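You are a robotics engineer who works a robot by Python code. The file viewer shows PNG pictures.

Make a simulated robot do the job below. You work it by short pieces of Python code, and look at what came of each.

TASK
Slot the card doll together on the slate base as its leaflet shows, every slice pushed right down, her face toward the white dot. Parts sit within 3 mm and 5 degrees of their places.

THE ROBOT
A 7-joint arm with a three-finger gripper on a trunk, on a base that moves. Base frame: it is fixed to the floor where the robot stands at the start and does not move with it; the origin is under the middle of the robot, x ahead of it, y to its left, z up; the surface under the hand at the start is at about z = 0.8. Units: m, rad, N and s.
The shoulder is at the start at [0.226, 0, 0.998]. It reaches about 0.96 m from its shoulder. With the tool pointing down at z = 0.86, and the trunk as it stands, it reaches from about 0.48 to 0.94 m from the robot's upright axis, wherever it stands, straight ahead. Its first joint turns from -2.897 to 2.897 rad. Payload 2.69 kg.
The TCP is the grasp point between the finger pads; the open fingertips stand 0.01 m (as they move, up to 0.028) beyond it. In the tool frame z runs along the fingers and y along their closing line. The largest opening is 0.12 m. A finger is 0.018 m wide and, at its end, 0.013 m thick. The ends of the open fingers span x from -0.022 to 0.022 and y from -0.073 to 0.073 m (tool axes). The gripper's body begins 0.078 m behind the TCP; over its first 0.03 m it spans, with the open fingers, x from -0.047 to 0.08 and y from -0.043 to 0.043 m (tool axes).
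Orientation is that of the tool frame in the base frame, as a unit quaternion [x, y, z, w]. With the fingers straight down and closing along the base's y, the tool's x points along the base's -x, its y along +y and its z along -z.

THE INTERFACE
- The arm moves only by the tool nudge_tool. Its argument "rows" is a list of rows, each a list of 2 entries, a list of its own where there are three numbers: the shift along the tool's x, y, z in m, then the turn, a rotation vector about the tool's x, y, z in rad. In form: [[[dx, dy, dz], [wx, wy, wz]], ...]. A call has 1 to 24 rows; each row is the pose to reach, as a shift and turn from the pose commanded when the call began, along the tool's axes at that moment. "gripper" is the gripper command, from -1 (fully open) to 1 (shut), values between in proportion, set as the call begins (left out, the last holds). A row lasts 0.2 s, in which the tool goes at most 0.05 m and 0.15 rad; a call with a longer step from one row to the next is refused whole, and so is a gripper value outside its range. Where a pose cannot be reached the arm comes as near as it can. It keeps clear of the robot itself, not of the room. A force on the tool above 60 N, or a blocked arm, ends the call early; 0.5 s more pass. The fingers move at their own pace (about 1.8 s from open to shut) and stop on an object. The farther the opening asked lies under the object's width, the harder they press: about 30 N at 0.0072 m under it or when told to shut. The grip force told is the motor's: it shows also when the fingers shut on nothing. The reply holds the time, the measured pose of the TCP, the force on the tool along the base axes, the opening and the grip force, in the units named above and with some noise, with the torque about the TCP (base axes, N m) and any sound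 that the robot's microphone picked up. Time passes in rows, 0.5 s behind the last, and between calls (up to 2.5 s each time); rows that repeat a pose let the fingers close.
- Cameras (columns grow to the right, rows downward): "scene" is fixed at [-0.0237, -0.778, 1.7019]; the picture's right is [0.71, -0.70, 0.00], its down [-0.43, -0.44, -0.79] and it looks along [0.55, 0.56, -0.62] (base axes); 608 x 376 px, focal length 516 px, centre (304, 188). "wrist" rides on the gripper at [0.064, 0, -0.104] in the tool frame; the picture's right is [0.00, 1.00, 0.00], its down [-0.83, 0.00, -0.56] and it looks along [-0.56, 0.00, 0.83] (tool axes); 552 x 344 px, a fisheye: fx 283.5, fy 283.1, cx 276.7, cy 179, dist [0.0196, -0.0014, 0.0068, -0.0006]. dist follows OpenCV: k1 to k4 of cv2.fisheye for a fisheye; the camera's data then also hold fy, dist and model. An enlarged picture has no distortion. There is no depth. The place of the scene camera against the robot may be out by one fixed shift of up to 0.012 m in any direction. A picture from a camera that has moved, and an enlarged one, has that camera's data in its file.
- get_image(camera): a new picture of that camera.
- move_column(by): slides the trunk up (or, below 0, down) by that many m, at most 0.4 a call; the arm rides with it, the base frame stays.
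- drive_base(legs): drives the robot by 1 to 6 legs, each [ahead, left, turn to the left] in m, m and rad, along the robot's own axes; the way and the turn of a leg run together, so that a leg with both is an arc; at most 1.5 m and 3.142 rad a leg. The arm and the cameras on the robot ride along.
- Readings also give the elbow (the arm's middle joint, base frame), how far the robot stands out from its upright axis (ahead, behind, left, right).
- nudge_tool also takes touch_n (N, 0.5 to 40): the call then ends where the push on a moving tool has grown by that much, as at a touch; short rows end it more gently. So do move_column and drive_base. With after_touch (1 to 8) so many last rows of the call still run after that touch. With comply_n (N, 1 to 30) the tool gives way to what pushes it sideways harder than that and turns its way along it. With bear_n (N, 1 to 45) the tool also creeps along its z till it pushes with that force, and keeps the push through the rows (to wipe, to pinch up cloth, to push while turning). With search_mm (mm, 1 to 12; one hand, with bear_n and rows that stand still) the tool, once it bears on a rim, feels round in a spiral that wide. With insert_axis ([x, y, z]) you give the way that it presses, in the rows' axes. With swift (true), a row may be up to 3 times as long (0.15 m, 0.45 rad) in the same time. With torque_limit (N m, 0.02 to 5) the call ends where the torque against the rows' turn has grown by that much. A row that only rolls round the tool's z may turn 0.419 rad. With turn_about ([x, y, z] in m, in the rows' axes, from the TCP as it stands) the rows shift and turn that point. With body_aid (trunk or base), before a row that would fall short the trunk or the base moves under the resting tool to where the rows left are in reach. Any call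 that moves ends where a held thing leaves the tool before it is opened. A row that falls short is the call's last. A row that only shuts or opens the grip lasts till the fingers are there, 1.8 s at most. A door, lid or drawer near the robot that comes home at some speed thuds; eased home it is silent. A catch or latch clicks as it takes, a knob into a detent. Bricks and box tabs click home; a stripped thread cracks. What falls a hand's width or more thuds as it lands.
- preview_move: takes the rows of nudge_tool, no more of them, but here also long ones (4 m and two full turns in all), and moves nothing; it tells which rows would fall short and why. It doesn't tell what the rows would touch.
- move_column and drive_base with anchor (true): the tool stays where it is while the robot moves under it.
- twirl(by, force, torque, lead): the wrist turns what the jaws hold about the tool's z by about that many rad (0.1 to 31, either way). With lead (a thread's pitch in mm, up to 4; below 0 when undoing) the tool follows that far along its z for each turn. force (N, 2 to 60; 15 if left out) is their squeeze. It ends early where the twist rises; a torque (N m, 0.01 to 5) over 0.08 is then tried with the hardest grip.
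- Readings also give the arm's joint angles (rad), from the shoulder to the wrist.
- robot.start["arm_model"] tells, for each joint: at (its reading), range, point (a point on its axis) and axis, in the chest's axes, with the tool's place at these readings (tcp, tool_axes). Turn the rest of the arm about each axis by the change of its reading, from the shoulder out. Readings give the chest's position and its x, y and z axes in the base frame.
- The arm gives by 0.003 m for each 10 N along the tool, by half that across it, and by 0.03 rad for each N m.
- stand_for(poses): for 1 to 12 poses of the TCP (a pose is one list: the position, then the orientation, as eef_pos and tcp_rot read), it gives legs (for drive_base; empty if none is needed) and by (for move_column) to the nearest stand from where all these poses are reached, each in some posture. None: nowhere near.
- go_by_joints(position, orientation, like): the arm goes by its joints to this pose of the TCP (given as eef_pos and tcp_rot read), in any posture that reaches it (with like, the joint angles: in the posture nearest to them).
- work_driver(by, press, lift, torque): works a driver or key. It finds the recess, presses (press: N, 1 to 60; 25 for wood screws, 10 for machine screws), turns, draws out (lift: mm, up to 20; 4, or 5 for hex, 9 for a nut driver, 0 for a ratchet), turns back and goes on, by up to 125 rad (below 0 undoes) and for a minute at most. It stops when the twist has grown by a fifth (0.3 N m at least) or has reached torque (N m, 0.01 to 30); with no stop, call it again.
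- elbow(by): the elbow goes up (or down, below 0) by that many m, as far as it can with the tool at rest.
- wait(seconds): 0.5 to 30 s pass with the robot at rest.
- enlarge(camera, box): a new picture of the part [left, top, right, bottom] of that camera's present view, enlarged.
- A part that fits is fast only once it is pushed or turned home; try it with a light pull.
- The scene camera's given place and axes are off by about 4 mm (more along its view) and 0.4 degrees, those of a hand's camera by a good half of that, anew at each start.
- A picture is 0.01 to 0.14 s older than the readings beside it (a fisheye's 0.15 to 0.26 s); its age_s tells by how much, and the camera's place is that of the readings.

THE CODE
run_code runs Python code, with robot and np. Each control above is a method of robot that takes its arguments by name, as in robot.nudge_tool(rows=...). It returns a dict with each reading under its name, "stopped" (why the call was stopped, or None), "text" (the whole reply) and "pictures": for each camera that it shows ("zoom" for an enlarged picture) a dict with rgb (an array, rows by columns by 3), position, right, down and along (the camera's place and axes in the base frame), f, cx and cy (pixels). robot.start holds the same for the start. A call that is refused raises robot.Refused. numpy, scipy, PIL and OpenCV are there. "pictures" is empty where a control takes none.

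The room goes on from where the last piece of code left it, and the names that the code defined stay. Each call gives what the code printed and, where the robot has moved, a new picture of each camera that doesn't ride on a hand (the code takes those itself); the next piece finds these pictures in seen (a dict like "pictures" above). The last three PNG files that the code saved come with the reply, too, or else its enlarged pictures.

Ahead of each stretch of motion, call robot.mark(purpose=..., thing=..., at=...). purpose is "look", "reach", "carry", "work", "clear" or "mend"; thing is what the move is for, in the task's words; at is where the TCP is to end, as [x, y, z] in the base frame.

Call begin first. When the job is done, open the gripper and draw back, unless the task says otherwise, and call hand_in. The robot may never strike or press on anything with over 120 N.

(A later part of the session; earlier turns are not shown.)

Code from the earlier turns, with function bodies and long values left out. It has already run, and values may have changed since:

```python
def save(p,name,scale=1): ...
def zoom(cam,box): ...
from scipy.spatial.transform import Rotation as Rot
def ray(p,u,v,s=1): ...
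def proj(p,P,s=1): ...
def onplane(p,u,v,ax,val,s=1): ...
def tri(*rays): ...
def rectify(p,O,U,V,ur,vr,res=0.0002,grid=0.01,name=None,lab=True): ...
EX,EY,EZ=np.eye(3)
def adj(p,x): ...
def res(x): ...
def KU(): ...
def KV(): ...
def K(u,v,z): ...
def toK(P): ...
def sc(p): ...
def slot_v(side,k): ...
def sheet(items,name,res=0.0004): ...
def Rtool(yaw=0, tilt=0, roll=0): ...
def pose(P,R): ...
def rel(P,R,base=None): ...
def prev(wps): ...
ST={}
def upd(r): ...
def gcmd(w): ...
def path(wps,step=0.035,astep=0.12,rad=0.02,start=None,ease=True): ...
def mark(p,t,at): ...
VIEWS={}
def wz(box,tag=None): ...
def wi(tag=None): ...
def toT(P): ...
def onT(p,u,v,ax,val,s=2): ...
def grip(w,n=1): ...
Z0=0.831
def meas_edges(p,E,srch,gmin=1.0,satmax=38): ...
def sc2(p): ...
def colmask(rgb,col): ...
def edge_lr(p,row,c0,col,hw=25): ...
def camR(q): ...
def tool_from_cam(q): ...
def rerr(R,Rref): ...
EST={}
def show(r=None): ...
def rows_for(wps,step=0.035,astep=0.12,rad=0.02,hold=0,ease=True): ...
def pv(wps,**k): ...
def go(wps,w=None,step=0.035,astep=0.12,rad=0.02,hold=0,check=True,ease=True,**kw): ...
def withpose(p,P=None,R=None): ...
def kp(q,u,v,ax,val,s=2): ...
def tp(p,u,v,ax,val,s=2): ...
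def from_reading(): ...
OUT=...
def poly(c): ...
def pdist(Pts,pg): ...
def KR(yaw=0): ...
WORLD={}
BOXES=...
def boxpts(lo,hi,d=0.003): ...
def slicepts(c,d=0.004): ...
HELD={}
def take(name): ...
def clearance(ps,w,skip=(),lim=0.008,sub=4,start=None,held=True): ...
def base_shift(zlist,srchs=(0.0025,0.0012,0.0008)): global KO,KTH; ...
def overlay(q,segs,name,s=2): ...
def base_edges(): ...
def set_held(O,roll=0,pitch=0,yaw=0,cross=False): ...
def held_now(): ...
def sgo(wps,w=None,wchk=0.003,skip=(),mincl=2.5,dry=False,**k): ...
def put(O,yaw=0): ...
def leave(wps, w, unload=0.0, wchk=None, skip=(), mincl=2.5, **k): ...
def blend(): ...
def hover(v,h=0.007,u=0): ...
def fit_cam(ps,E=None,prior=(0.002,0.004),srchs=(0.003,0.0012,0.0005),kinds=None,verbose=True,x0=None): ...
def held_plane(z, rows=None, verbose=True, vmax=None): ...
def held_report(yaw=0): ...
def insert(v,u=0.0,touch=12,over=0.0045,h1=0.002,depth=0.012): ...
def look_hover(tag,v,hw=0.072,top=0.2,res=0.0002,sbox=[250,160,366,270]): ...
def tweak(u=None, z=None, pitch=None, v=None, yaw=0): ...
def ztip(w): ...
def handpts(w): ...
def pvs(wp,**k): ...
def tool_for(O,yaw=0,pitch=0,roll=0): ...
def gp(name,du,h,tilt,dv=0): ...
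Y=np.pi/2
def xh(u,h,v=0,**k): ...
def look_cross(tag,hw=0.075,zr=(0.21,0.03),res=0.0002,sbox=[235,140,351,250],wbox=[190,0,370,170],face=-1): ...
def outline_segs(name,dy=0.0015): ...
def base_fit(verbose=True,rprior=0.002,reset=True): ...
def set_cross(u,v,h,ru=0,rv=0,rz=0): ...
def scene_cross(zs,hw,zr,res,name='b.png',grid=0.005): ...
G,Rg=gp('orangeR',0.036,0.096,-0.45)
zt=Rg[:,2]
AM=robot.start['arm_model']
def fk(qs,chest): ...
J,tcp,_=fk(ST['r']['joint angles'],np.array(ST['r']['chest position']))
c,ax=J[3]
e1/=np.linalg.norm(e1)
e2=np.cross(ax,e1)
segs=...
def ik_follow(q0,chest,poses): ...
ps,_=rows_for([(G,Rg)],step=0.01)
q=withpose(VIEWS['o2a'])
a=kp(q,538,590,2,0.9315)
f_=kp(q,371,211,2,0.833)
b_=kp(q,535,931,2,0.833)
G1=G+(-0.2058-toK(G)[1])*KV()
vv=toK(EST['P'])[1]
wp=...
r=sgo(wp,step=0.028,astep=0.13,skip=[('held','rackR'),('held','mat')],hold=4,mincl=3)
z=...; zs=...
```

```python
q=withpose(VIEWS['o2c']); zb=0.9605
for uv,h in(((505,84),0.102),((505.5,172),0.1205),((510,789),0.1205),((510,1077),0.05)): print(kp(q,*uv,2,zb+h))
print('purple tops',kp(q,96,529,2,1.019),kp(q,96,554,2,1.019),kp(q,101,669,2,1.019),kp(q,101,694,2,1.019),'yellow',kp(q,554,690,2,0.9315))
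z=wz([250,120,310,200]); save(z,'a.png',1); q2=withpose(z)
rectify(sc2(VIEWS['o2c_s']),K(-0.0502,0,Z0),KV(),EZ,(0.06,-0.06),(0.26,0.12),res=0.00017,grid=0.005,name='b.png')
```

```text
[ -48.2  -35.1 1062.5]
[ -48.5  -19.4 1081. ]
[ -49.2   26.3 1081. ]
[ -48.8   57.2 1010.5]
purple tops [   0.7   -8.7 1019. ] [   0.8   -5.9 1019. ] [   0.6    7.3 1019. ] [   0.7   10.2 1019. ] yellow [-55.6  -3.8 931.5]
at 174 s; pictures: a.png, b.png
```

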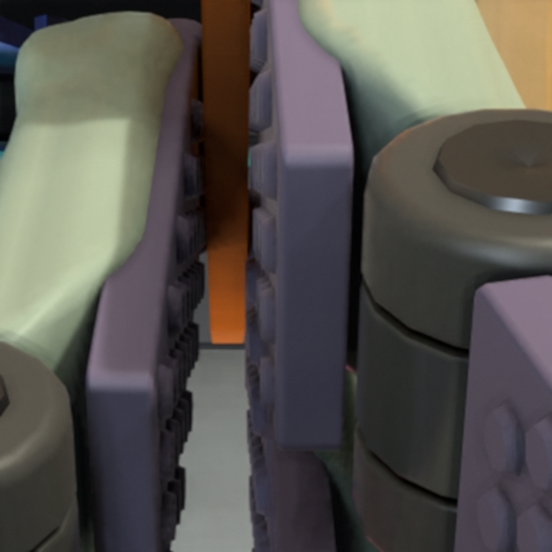

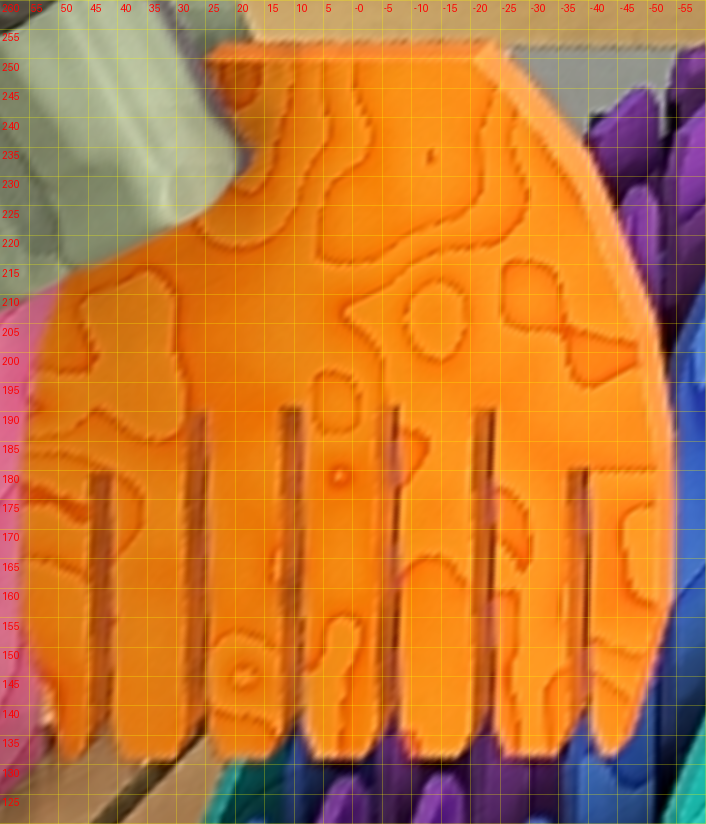

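```python
import inspect
print({k:(v[0],(toK(v[1])*1000).round(1)) for k,v in WORLD.items()})
print(BOXES)
print({k:(np.array(v)).tolist() for k,v in OUT.items()})
```

```text
{'redR': ('red', array([  49.8, -151.5,  811. ])), 'greenR': ('green', array([  0., -56., 819.])), 'pinkR': ('pink', array([  49.6, -319.5,  811. ])), 'pinkL': ('pink', array([ 50.1, 182.5, 811. ])), 'greenL': ('green', array([ -0.,  56., 819.])), 'redL': ('red', array([ 50.2, 322.5, 811. ])), 'tealL': ('teal', array([  0.,  40., 819.])), 'tealR': ('teal', array([ -0., -40., 819.])), 'blueR': ('blue', array([  0., -24., 819.])), 'blueL': ('blue', array([ -0.,  24., 819.])), 'purpleL': ('purple', array([ -0.,   8., 819.])), 'purpleR': ('purple', array([  0.,  -8., 819.])), 'yellowR': ('yellow', array([-56.,   0., 831.])), 'yellowL': ('yellow', array([ 56.,  -0., 831.])), 'orangeL': ('orange', array([ 40.,   0., 831.]))}
{'base': ((-0.078, -0.078, 0.8), (0.078, 0.078, 0.831)), 'rackL': ((-0.01, 0.111, 0.8), (0.11, 0.335, 0.833)), 'rackR': ((-0.01, -0.335, 0.8), (0.11, -0.111, 0.833)), 'mat': ((-0.2, -0.7, 0.7), (0.3, 0.7, 0.811)), 'face': ((0.103, -0.03, 0.8), (0.112, 0.03, 0.868)), 'pen': ((0.02, 0.42, 0.8), (0.08, 0.48, 0.97)), 'lf1': ((0.215, -0.6, 0.8), (0.4, 0.6, 0.87)), 'lf2': ((0.25, -0.6, 0.8), (0.4, 0.6, 0.95)), 'lf3': ((0.295, -0.6, 0.8), (0.4, 0.6, 1.07))}
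{'green': [[29.0, 0.0], [29.0, 12.0], [31.0, 12.0], [37.3, 36.0], [37.3, 58.0], [28.5, 88.0], [21.0, 100.0], [12.0, 107.0], [5.0, 113.0]], 'teal': [[44.0, 0.0], [44.0, 12.0], [46.5, 12.0], [53.5, 36.0], [53.5, 62.0], [50.0, 84.0], [44.0, 101.0], [38.5, 113.0], [28.0, 126.0], [22.0, 132.0]], 'blue': [[48, 0], [48, 12], [57, 12], [64, 36], [64, 62], [61, 81], [54, 108], [45, 124], [37, 135], [30, 135], [29, 156], [20, 183], [6, 190]], 'purple': [[52.0, 0.0], [52.0, 12.0], [60.0, 12.0], [67.8, 40.0], [67.8, 60.0], [65.0, 85.0], [60.5, 99.0], [54.0, 118.0], [47.0, 134.0], [38.0, 135.0], [36.0, 163.0], [29.0, 184.0], [20.0, 195.0], [6.0, 200.0]], 'yellow': [[29.0, 0.0], [32.0, 6.0], [36.9, 24.0], [36.9, 46.0], [30.0, 72.0], [23.0, 84.0], [15.0, 94.5], [7.0, 99.5], [1.0, 100.5]], 'orange': [[46.5, 0.0], [53.5, 24.0], [53.5, 50.0], [50.0, 72.0], [44.0, 90.0], [37.0, 105.0], [28.0, 115.0], [23.0, 120.5]], 'red': [[57, 0], [64, 24], [64, 50], [61, 69], [54, 96], [45, 112], [37, 123], [30, 123], [29, 144], [20, 171], [6, 178]], 'pink': [[60.0, 0.0], [67.8, 28.0], [67.8, 48.0], [65.0, 73.0], [60.5, 87.0], [54.0, 106.0], [47.0, 122.0], [38.0, 123.0], [36.0, 151.0], [29.0, 172.0], [20.0, 183.0], [6.0, 188.0]]}
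at 174 s; pictures: none, as the robot has not moved
```

```python
held_report(Y)
set_cross(-0.0474,0.0032,0.1295,ru=0,rv=-0.012,rz=0.015)
held_report(Y)
print(HELD)
wp=[xh(-0.0404,0.127,0.0005)+(0.002,),xh(-0.0398,0.112,0.0005)+(0.002,),xh(-0.0396,0.027,0.0005)]
print(pvs(wp,step=0.006,hold=2))
ps,_=rows_for(wp,step=0.006); print(clearance(ps,0.003,held=False))
save(wi(),'a.png',2)
```

```text
held bottom [-48.73   2.47 960.24] rot(u,v,z) [2.8 1.6 2.8]
held bottom [-47.4   3.2 960.5] rot(u,v,z) [  0. -12.  15.]
{'name': 'orangeR', 'c': 'orange', 'o': array([-0.0099, -0.0013,  0.127 ]), 'R': array([[-0.9016,  0.0043,  0.4325],
       [ 0.0113,  0.9998,  0.0136],
       [-0.4323,  0.0171, -0.9015]])}
('ok', 22)
{('finger', 'blueL'): (1.7, 19.0), ('finger', 'purpleL'): (7.1, 20.0), ('finger', 'tealL'): (1.6, 20.0)}
at 174 s; pictures: scene, a.png
```

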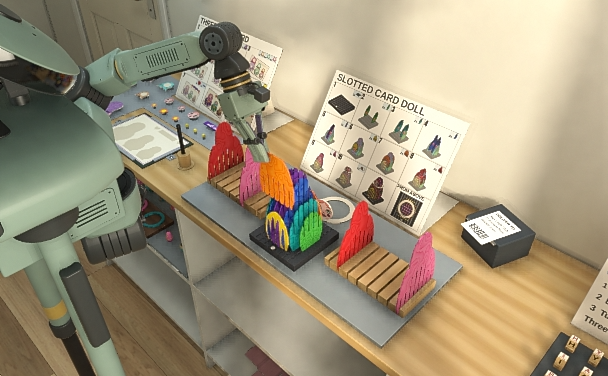

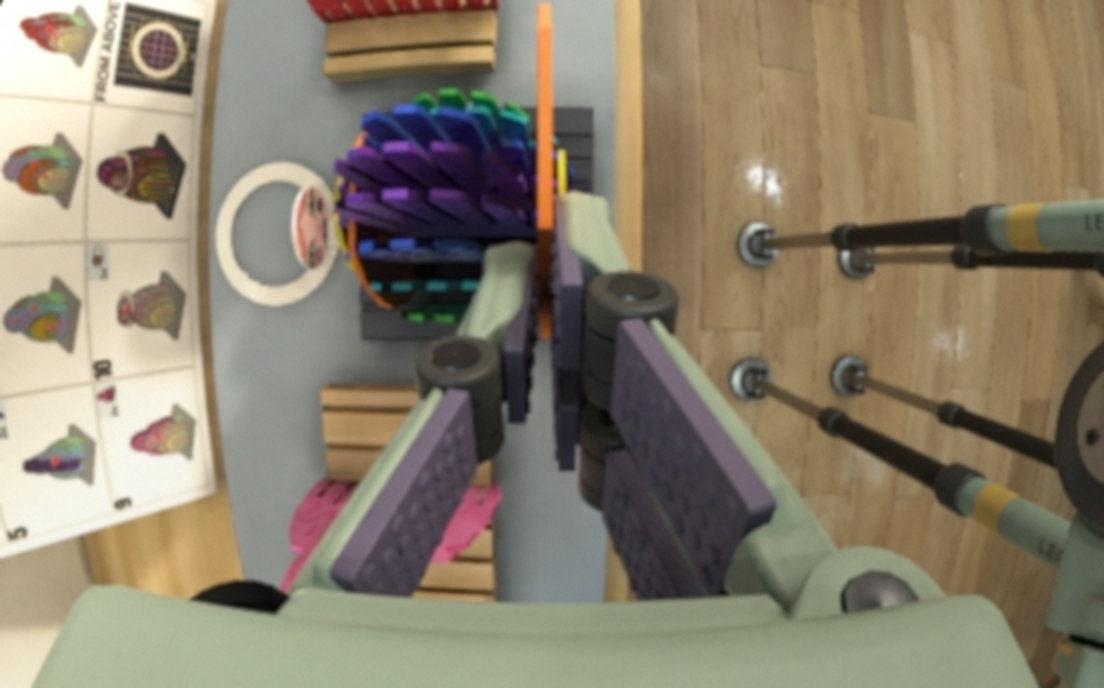

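```python
wp=[xh(-0.0404,0.127,0.0005)+(0.002,),xh(-0.0398,0.112,0.0005)+(0.002,),xh(-0.0396,0.028,0.0005)]
mark('carry','front orange slice',wp[-1][0])
r=go(wp,step=0.006,touch_n=3.5,hold=2)
held_report(Y)
save(wz([190,0,370,170]),'a.png',2)
zs=zoom('scene',[230,110,350,270]); save(zs,'b.png',2)
```

```text
t 178.3 K [-38.3  42.9 992.9] F [0.4, 0.2, -0.3] T [0.0, 0.03, 0.01] w 0.0032 gf 27.6 STOP stopped in row 19: the force on the tool changed by as much as was ask []
   err [ 0.5 -3.6 15.2] [-2.2  0.1 -1.2] rows 22 q [-1.267, 1.765, 1.141, 2.197, 0.913, 1.408, 0.539] elb [0.3614, 0.3229, 1.111] ch [0.1259, -0.0, 1.0286]
held bottom [-39.64   0.5  874.17] rot(u,v,z) [ 0. -0.  0.]
at 178 s; pictures: scene, a.png, b.png
```

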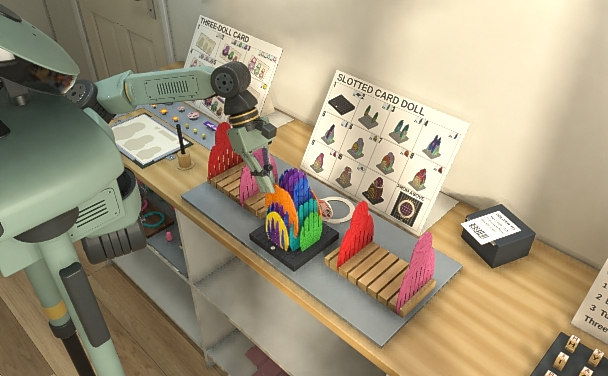

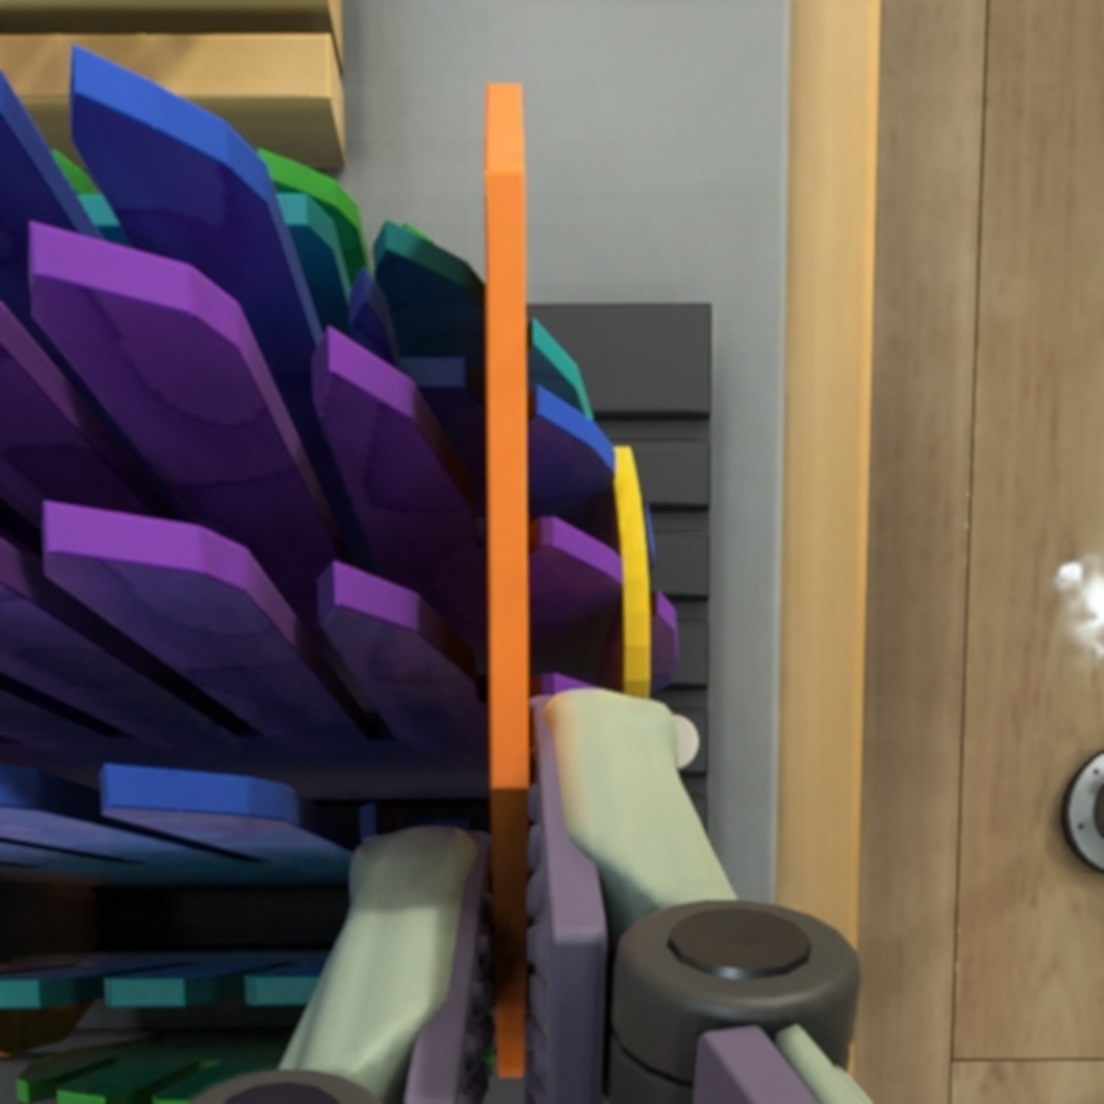

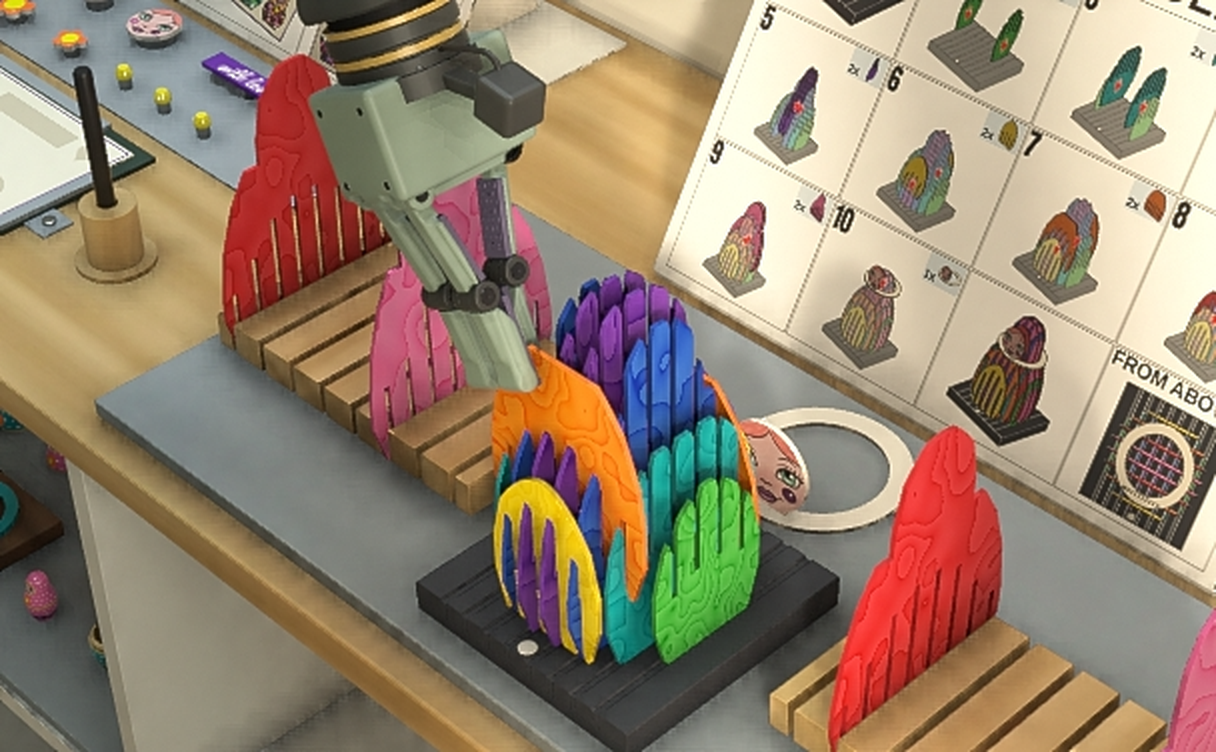

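```python
print(r['text'])
z=wz([235,110,295,170]); save(z,'a.png',2)
zs=zoom('scene',[262,160,312,210]); save(zs,'b.png',2)
q=withpose(z)
for nm in ['blueL']:
    pass
overlay(q,outline_segs('blueL')+outline_segs('blueL',-0.0015)+outline_segs('tealL'),'c.png')
```

```text
time_s: 178.3
eef_pos: [0.569, -0.0579, 0.9929]
tcp_rot: [0.691, -0.687, 0.153, 0.162]
force: [0.4, 0.2, -0.3]
torque: [0.0, 0.03, 0.01]
gripper_width: 0.0032
grip_force: 27.6
joint angles: [-1.267, 1.765, 1.141, 2.197, 0.913, 1.408, 0.539]
elbow: [0.3614, 0.3229, 1.111]
joints allow a turn about the tool's z of: [2.793, -1.047]
trunk travel left (down, up): [-0.605, 0.008]
robot x, y, heading: [-0.0006, 0.002, 0.001]
stands out: [0.621, 0.306, 0.392, 0.306]
chest position: [0.1259, -0.0, 1.0286]
chest axes: [[1.0, 0.0, -0.0001], [0.0, 1.0, 0.0], [0.0001, 0.0, 1.0]]
stopped in row 19: the force on the tool changed by as much as was asked; the commanded pose now lies on the row's line, as far along as the tool got
at 178 s; pictures: a.png, b.png, c.png
```

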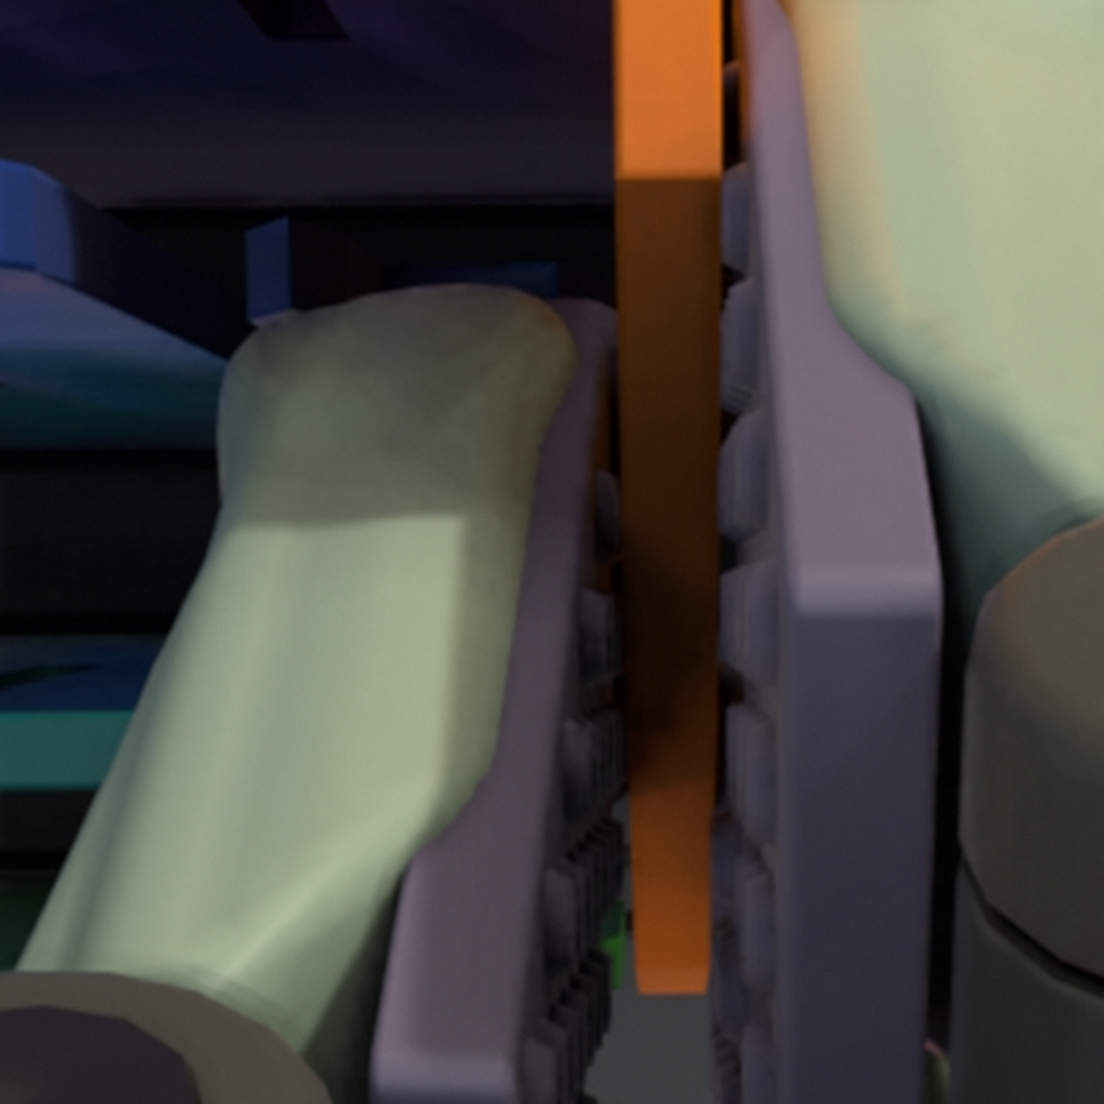

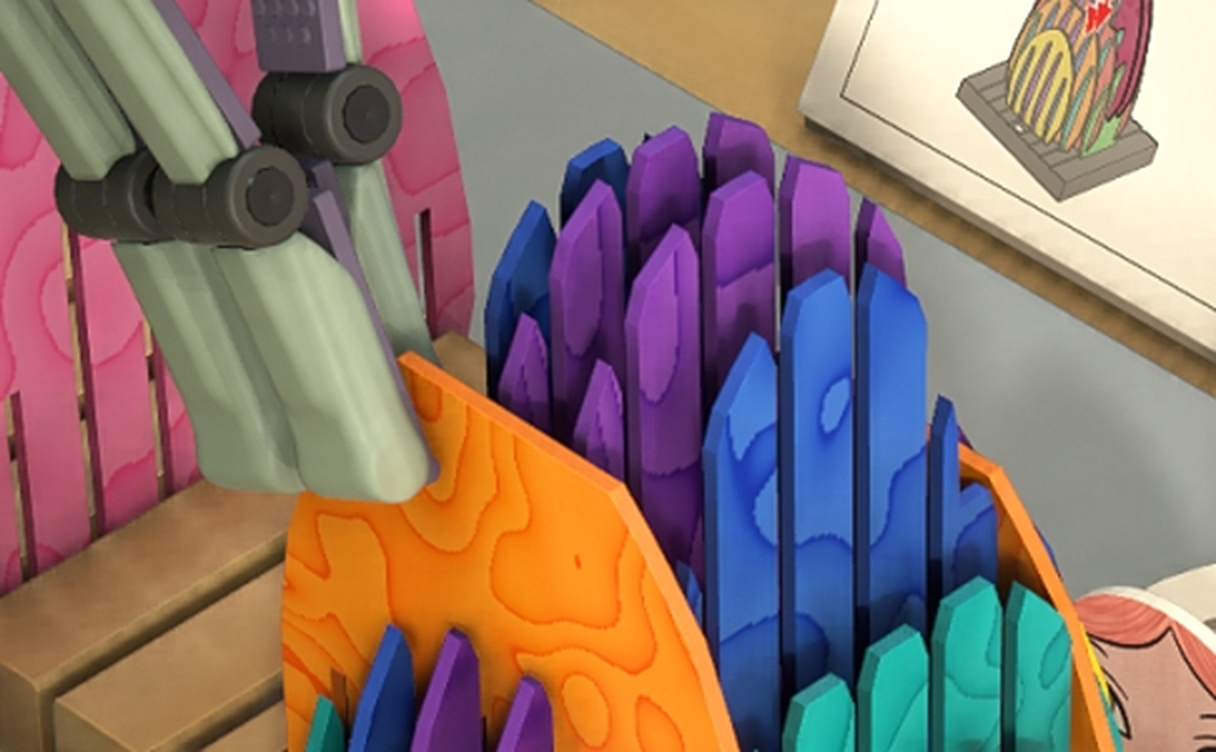

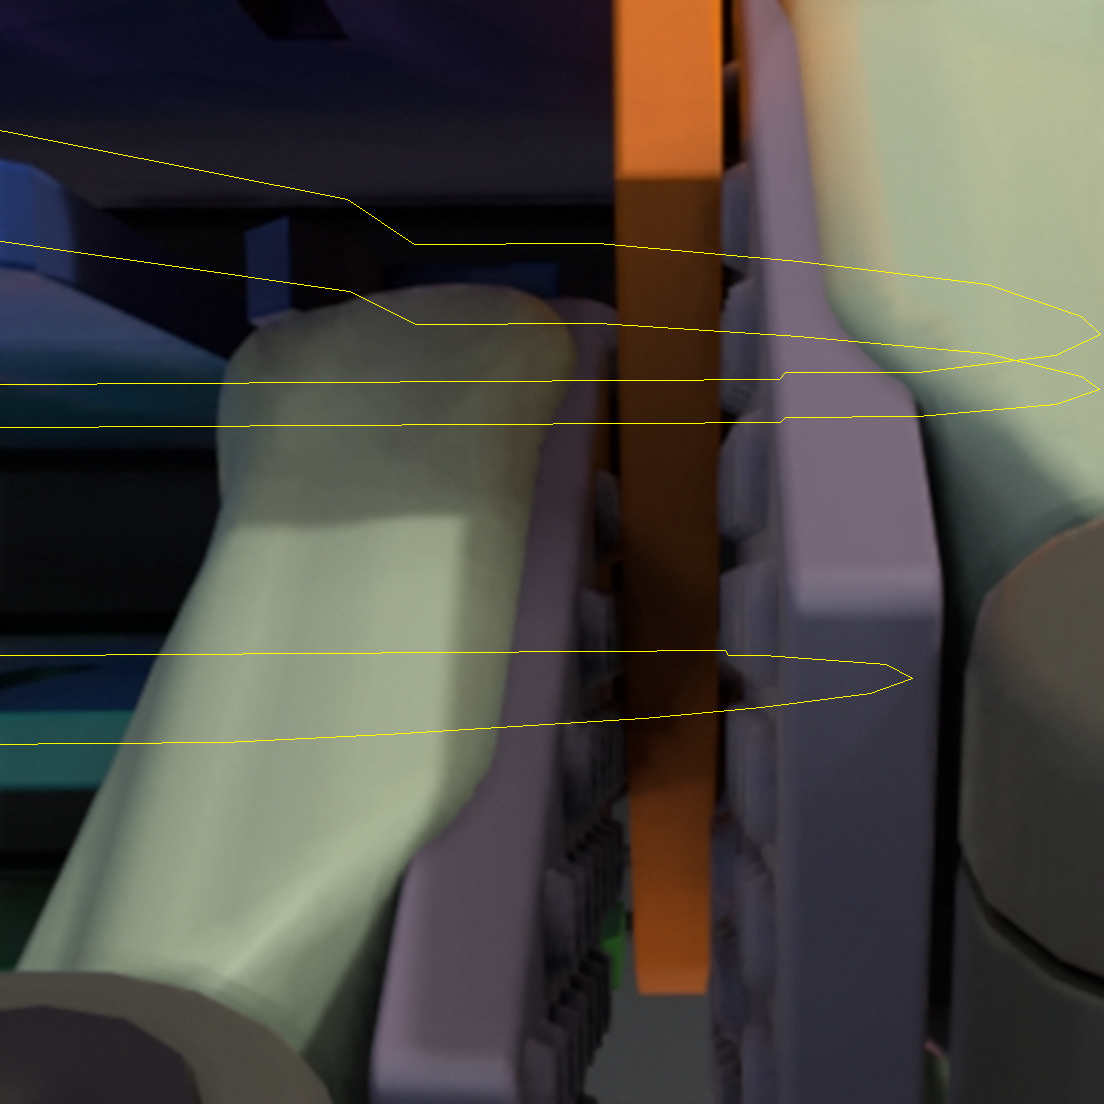

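```python
mark('clear','front orange slice',EST['P'])
r=grip(0.0064,n=3); print(r['text'].split('\n')[-1])
put(K(-0.040,0,Z0),Y)
zs=zoom('scene',[245,160,345,270]); q=sc2(zs)
overlay(q,outline_segs('orangeR',0.0015),'b.png')
save(wz([190,0,370,170]),'a.png',2)
print(base_shift([q]))
```

```text
t 179.2 K [-38.4  43.  992.9] F [0.6, 0.2, -0.2] T [-0.01, 0.02, -0.01] w 0.0068 gf 0.0  ['mean force: [-0.01, 0.22, -0.11]']
chest axes: [[1.0, 0.0, 0.0], [0.0, 1.0, 0.0], [0.0, 0.0, 1.0]]
base shift [-0.14  0.02  1.88] {'dot': (12, 0.27), 'side': (6, 0.06), 'fb': (4, 0.07)}
[-0.0001  0.      0.0019]
at 179 s; pictures: scene, b.png, a.png
```

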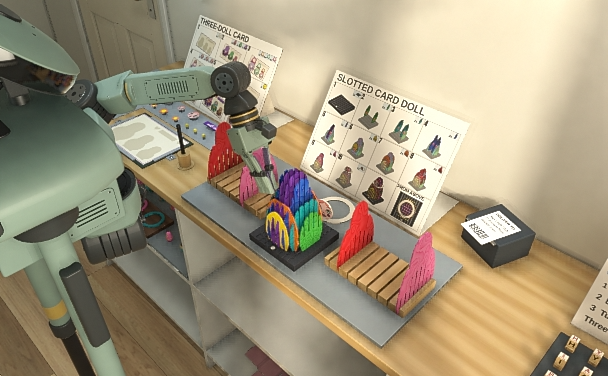

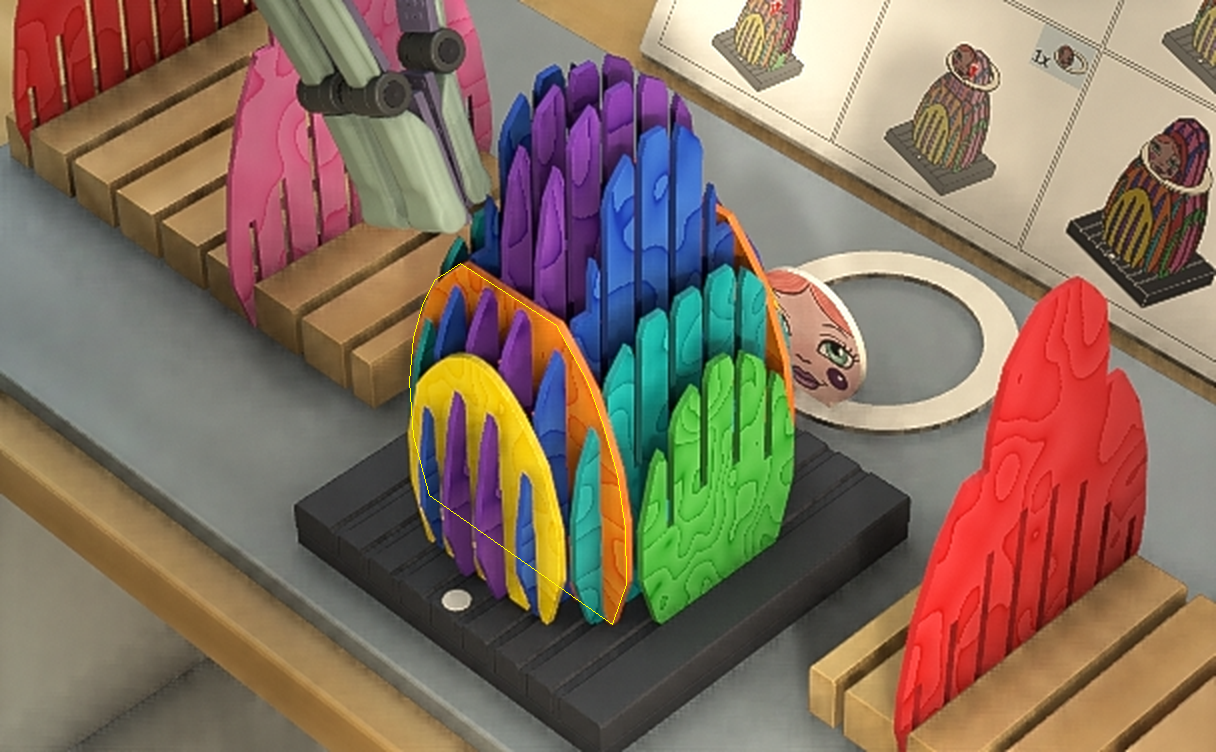

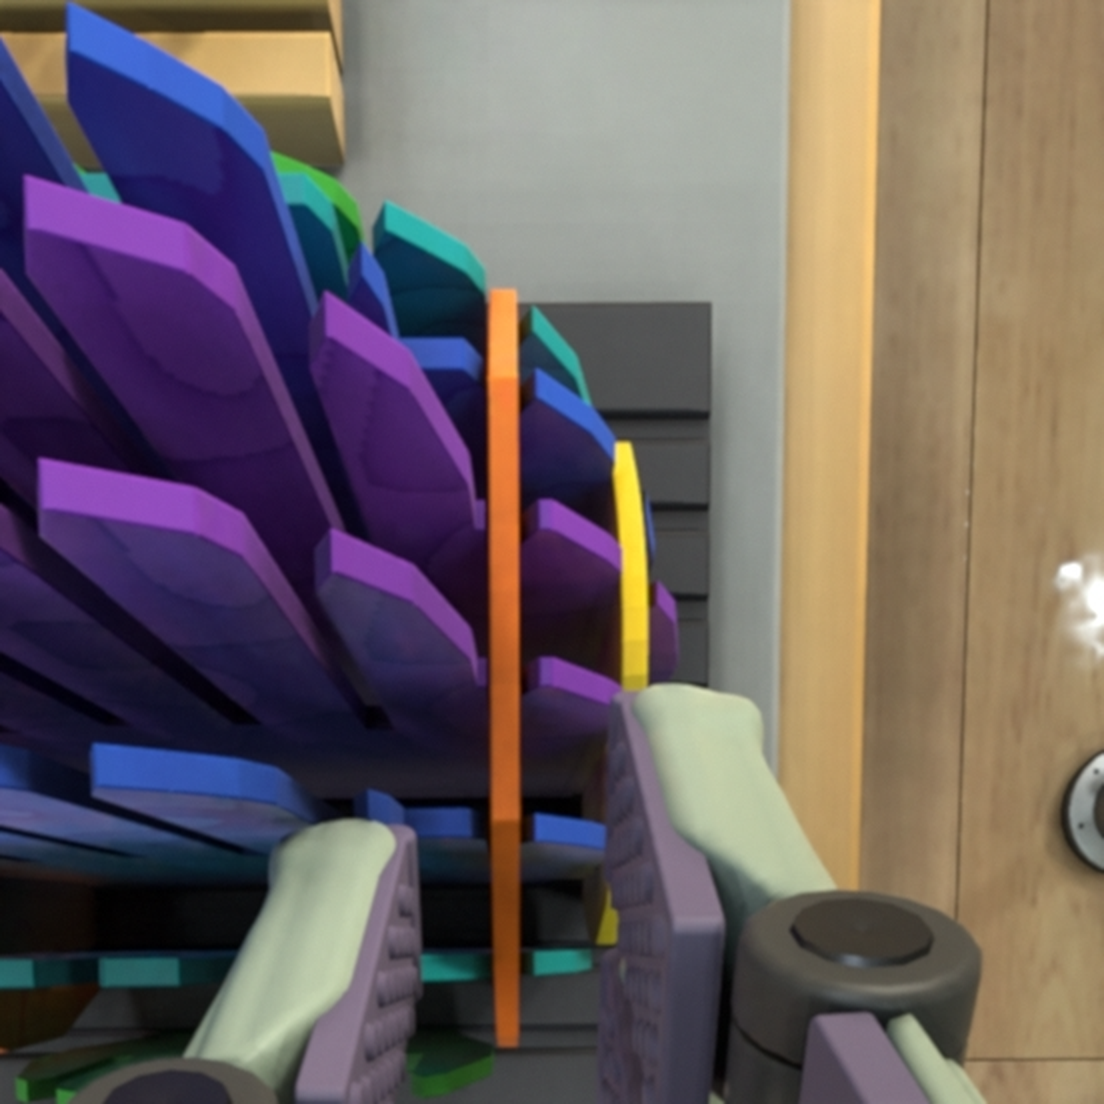

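```python
def heldfor(name,G):
    c,O,R=WORLD[name]; return dict(name=name,c=c,o=G[1].T@(O-G[0]),R=G[1].T@R)
def tf(H,O,yaw):
    R=KR(yaw)@H['R'].T; return O-R@H['o'],R
for tilt in (-0.15,-0.25,-0.35):
  for name in ('redL','redR','pinkL','pinkR'):
    hh=0.164 if name.startswith('red') else 0.174
    G=gp(name,0.005,hh,tilt); H=heldfor(name,G); O=WORLD[name][1]; k=toK(O); s=np.sign(k[1])
    top=0.192 if name.startswith('red') else 0.196
    wp=[(EST['P']+0.06*EZ,EST['R']),(G[0]+0.04*EZ,G[1]),G,(G[0]+0.04*EZ,G[1]),tf(H,K(0.06,k[1],0.93),0.7),tf(H,K(0.06,k[1]*0.85,1.01),1.3),tf(H,K(0.03,0,Z0+top),Y),tf(H,K(-0.03,0,Z0+top),Y),tf(H,K(-0.024,0,Z0+0.02),Y)]
    print(tilt,name,pv(wp)[:260])
```

```text
-0.15 redL would fall short: row 6, 7 (row 6: the arm would meet the robot's body; short by 0.07 m and 0.471 rad; another posture of the arm reaches the last pose; with body_aid the robot looks for a place from which the rows are in reach)
-0.15 redR every row is in reach
-0.15 pinkL would fall short: row 6, 7 (row 6: joint 2, 6 at its end (1 is at the shoulder); short by 0.019 m and 0.122 rad; another posture of the arm reaches the last pose; with body_aid the robot looks for a place from which the rows are in reach)
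-0.15 pinkR would fall short: row 6 (row 6: joint 2, 6 at its end (1 is at the shoulder); short by 0.011 m and 0.052 rad; another posture of the arm reaches the last pose; with body_aid the robot looks for a place from which the rows are in reach)
-0.25 redL would fall short: row 6, 7 (row 6: joint 2, 6 at its end (1 is at the shoulder); short by 0.092 m and 0.593 rad; another posture of the arm reaches the last pose; with body_aid the robot looks for a place from which the rows are in reach)
-0.25 redR every row is in reach
-0.25 pinkL every row is in reach
-0.25 pinkR every row is in reach
-0.35 redL would fall short: row 5, 6, 7 (row 5: joint 2, 6 at its end (1 is at the shoulder); short by 0.05 m and 0.419 rad; another posture of the arm reaches the last pose; with body_aid the robot looks for a place from which the rows are in reach)
-0.35 redR every row is in reach
-0.35 pinkL every row is in reach
-0.35 pinkR every row is in reach
at 179 s; pictures: scene
```

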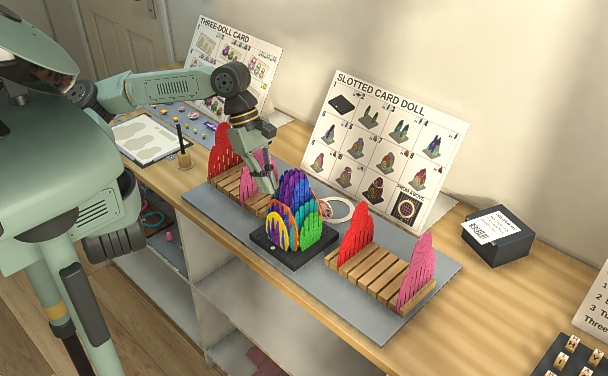

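```python
tilt=-0.25
G=gp('redL',0.005,0.164,tilt); H=heldfor('redL',G)
pre=[(EST['P']+0.06*EZ,EST['R']),(G[0]+0.04*EZ,G[1]),G,(G[0]+0.035*EZ,G[1])]
for name,car in {
 'behind':[tf(H,K(0.10,0.315,0.87),0.6),tf(H,K(0.135,0.26,0.90),1.3),tf(H,K(0.135,0.18,0.95),Y),tf(H,K(0.125,0.10,1.0),Y),tf(H,K(0.08,0.03,1.025),Y),tf(H,K(0.03,0,1.025),Y)],
 'behind2':[tf(H,K(0.10,0.315,0.88),0.6),tf(H,K(0.135,0.26,0.93),1.3),tf(H,K(0.13,0.18,0.99),Y),tf(H,K(0.10,0.10,1.02),Y),tf(H,K(0.06,0.03,1.025),Y),tf(H,K(0.03,0,1.025),Y)],
 'front':[tf(H,K(0.0,0.315,0.87),0.6),tf(H,K(-0.035,0.26,0.90),1.3),tf(H,K(-0.035,0.18,0.95),Y),tf(H,K(-0.035,0.10,1.0),Y),tf(H,K(-0.035,0.03,1.02),Y),tf(H,K(-0.03,0,1.02),Y)],
 }.items():
    print(name,pv(pre+car)[:300])
# reach ceiling at yaw 90
for v in (0.25,0.18,0.12,0.06,0.0):
    out=[]
    for u in (-0.035,0.03,0.135):
        best=None
        for z in (1.03,1.01,0.99,0.96,0.93,0.90):
            t=pv([(EST['P']+0.06*EZ,EST['R']),tf(H,K(u,v,0.88),Y),tf(H,K(u,v,z),Y)])
            if t.startswith('every'): best=z; break
        out.append(best)
    print(v,out)
```

```text
behind every row is in reach
behind2 every row is in reach
front every row is in reach
0.25 [0.96, 0.99, 0.99]
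0.18 [1.01, 1.03, 1.01]
0.12 [1.03, 1.03, 1.03]
0.06 [1.03, 1.03, 1.03]
0.0 [1.03, 1.03, 1.03]
at 179 s; pictures: scene
```

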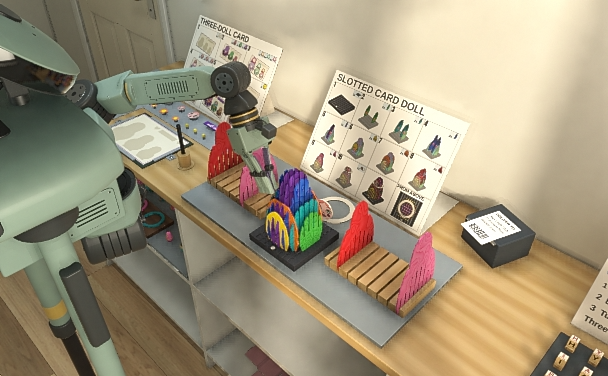

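```python
tilt=-0.25
G=gp('redL',0.005,0.164,tilt,dv=-0.002)
P0=EST['P'].copy()
wp=[(P0+0.035*EZ+0.012*KV(),EST['R'],0.015),(K(-0.01,0.13,1.06),Rtool(1.0,-0.38),0.04),(K(0.045,0.27,1.055),Rtool(0.15,-0.27),0.04),(G[0]+0.022*EZ,G[1])]
mark('reach','left red slice',G[0])
r=sgo(wp,w=0.014,wchk=0.014,step=0.04,astep=0.135,hold=4,mincl=1.0)
z=wz([190,0,370,170]); save(z,'a.png',2)
```

```text
clear {('finger', 'blueL'): (2.2, 0.2), ('finger', 'redL'): (7.1, 15.0)} rows 15
t 183.0 K [  62.8  317.9 1020.6] F [-0.6, -0.2, -1.0] T [-0.02, 0.01, -0.01] w 0.0138 gf 0.2  ['mean force: [0.19, 0.1, -0.16]']
   err [ 1.3 -2.6 -1. ] [-6.7 -3.2 -4.3] rows 19 q [-1.196, 1.941, 1.401, 1.443, 1.126, 2.005, 2.786] elb [0.3814, 0.2998, 1.1639] ch [0.1263, 0.0, 1.0288]
at 183 s; pictures: scene, a.png
```

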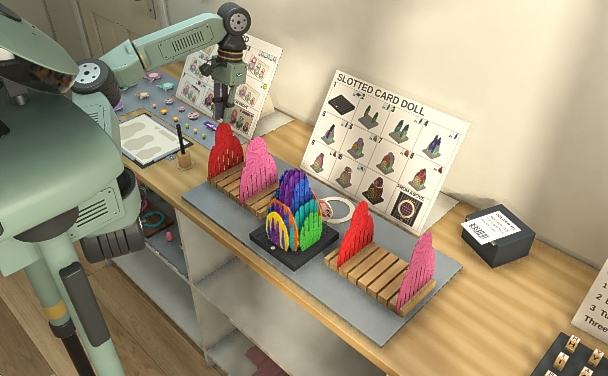

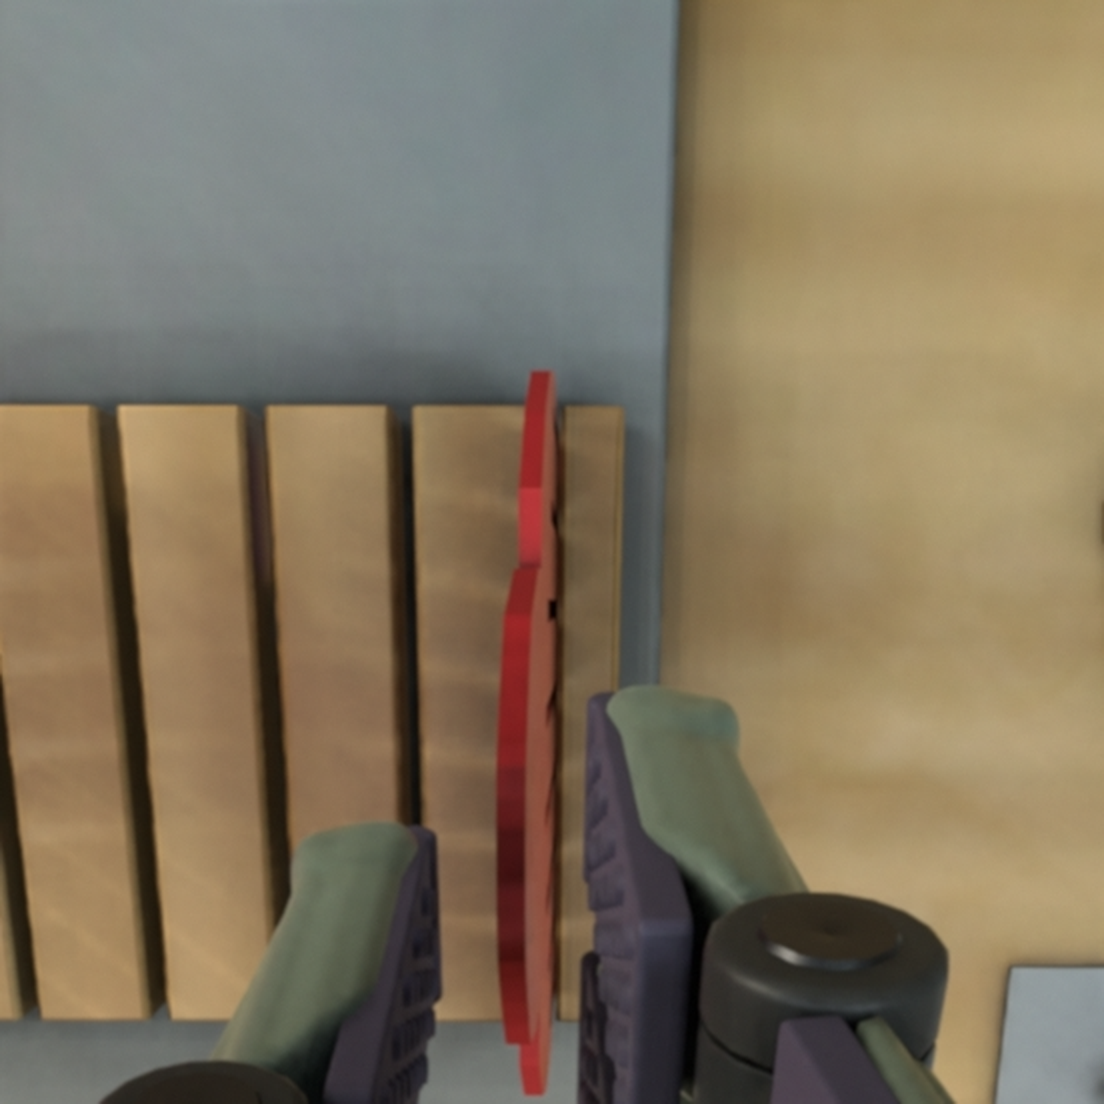

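```python
print('cmd',(toK(EST['P'])*1000).round(1))
blend(); print('blend',(toK(EST['P'])*1000).round(1),rerr(EST['R'],G[1]))
q=withpose(z)
print('rack front',kp(q,330,405,2,0.833),kp(q,590,406,2,0.833),'back',kp(q,230,1019,2,0.833),kp(q,470,1020,2,0.833))
print('slot',kp(q,555,406,2,0.833),kp(q,548,1020,2,0.833))
print('top',kp(q,511,860,2,0.989),'shoulder front',kp(q,531,488,2,0.811+0.123),'wide front',kp(q,541,372,2,0.811+0.069),'head front',kp(q,524,567,2,0.811+0.144), 'head back',kp(q,517,1043,2,0.811+0.171),'back',kp(q,534,1094,2,0.811+0.123))
overlay(q,outline_segs('redL',0.0),'a.png')
```

```text
cmd [  61.5  320.5 1021.6]
blend [  62.   319.4 1021.2] [-5.3 -1.9 -2.9]
rack front [-10.4 283.3 833. ] [-10.4 332.4 833. ] back [109.4 256.5 833. ] [109.5 308.4 833. ]
slot [-10.4 325.8 833. ] [109.4 325.2 833. ]
top [ 49.7 319.6 989. ] shoulder front [ 11.  321.5 934. ] wide front [ -9.7 322.9 880. ] head front [ 21.  320.7 955. ] head back [ 71.1 320.2 982. ] back [ 92.9 322.1 934. ]
at 183 s; pictures: a.png
```

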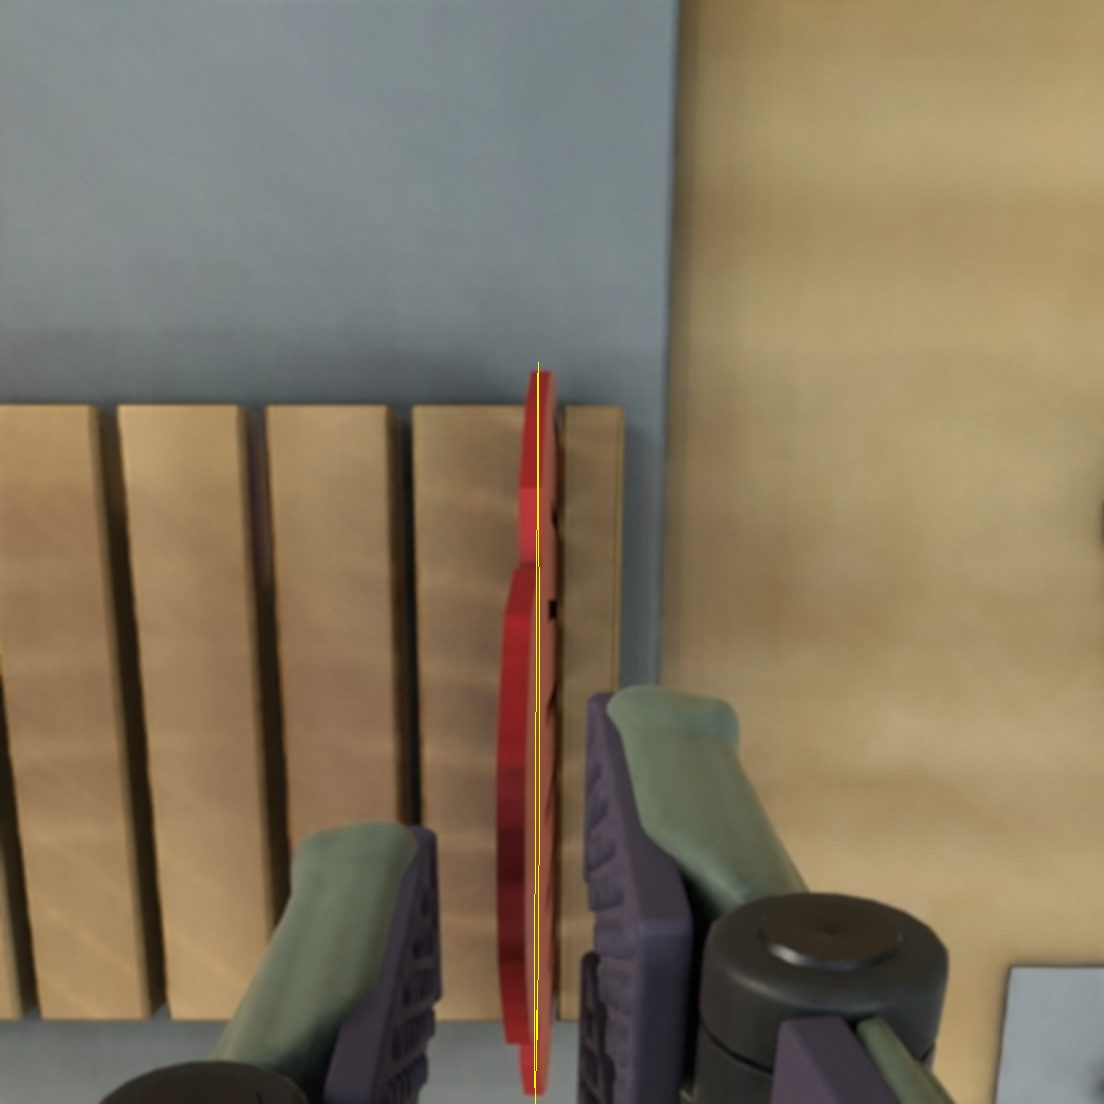

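```python
WORLD['redL']=('red',K(0.0496,0.3245,0.811),WORLD['redL'][2])
G=gp('redL',0.005,0.164,-0.25,dv=-0.0005)
r=go([G],step=0.012,touch_n=5)
r=grip(0.0,n=1)
print(r['text'].split('\n')[-1])
z=wz([190,0,370,170]); save(z,'a.png',2)
zs=zoom('scene',[190,90,280,200]); save(zs,'b.png',2)
```

```text
t 184.3 K [ 61.3 322.6 997.9] F [-0.8, 0.5, 0.3] T [-0.02, 0.0, 0.01] w 0.0138 gf 0.0  []
   err [ 0.4 -1.4 -1.7] [ 1.5  4.7 -3.3] rows 3 q [-1.208, 1.911, 1.424, 1.475, 1.154, 1.981, 2.784] elb [0.3795, 0.3042, 1.1538] ch [0.1263, 0.0, 1.0288]
t 185.3 K [ 61.3 322.6 997.9] F [-0.2, -0.2, 0.2] T [-0.02, -0.01, -0.01] w 0.0035 gf 27.9  ['mean force: [-0.12, 0.13, 0.12]']
chest axes: [[1.0, 0.0, 0.0], [0.0, 1.0, 0.0], [0.0, 0.0, 1.0]]
at 185 s; pictures: scene, a.png, b.png
```

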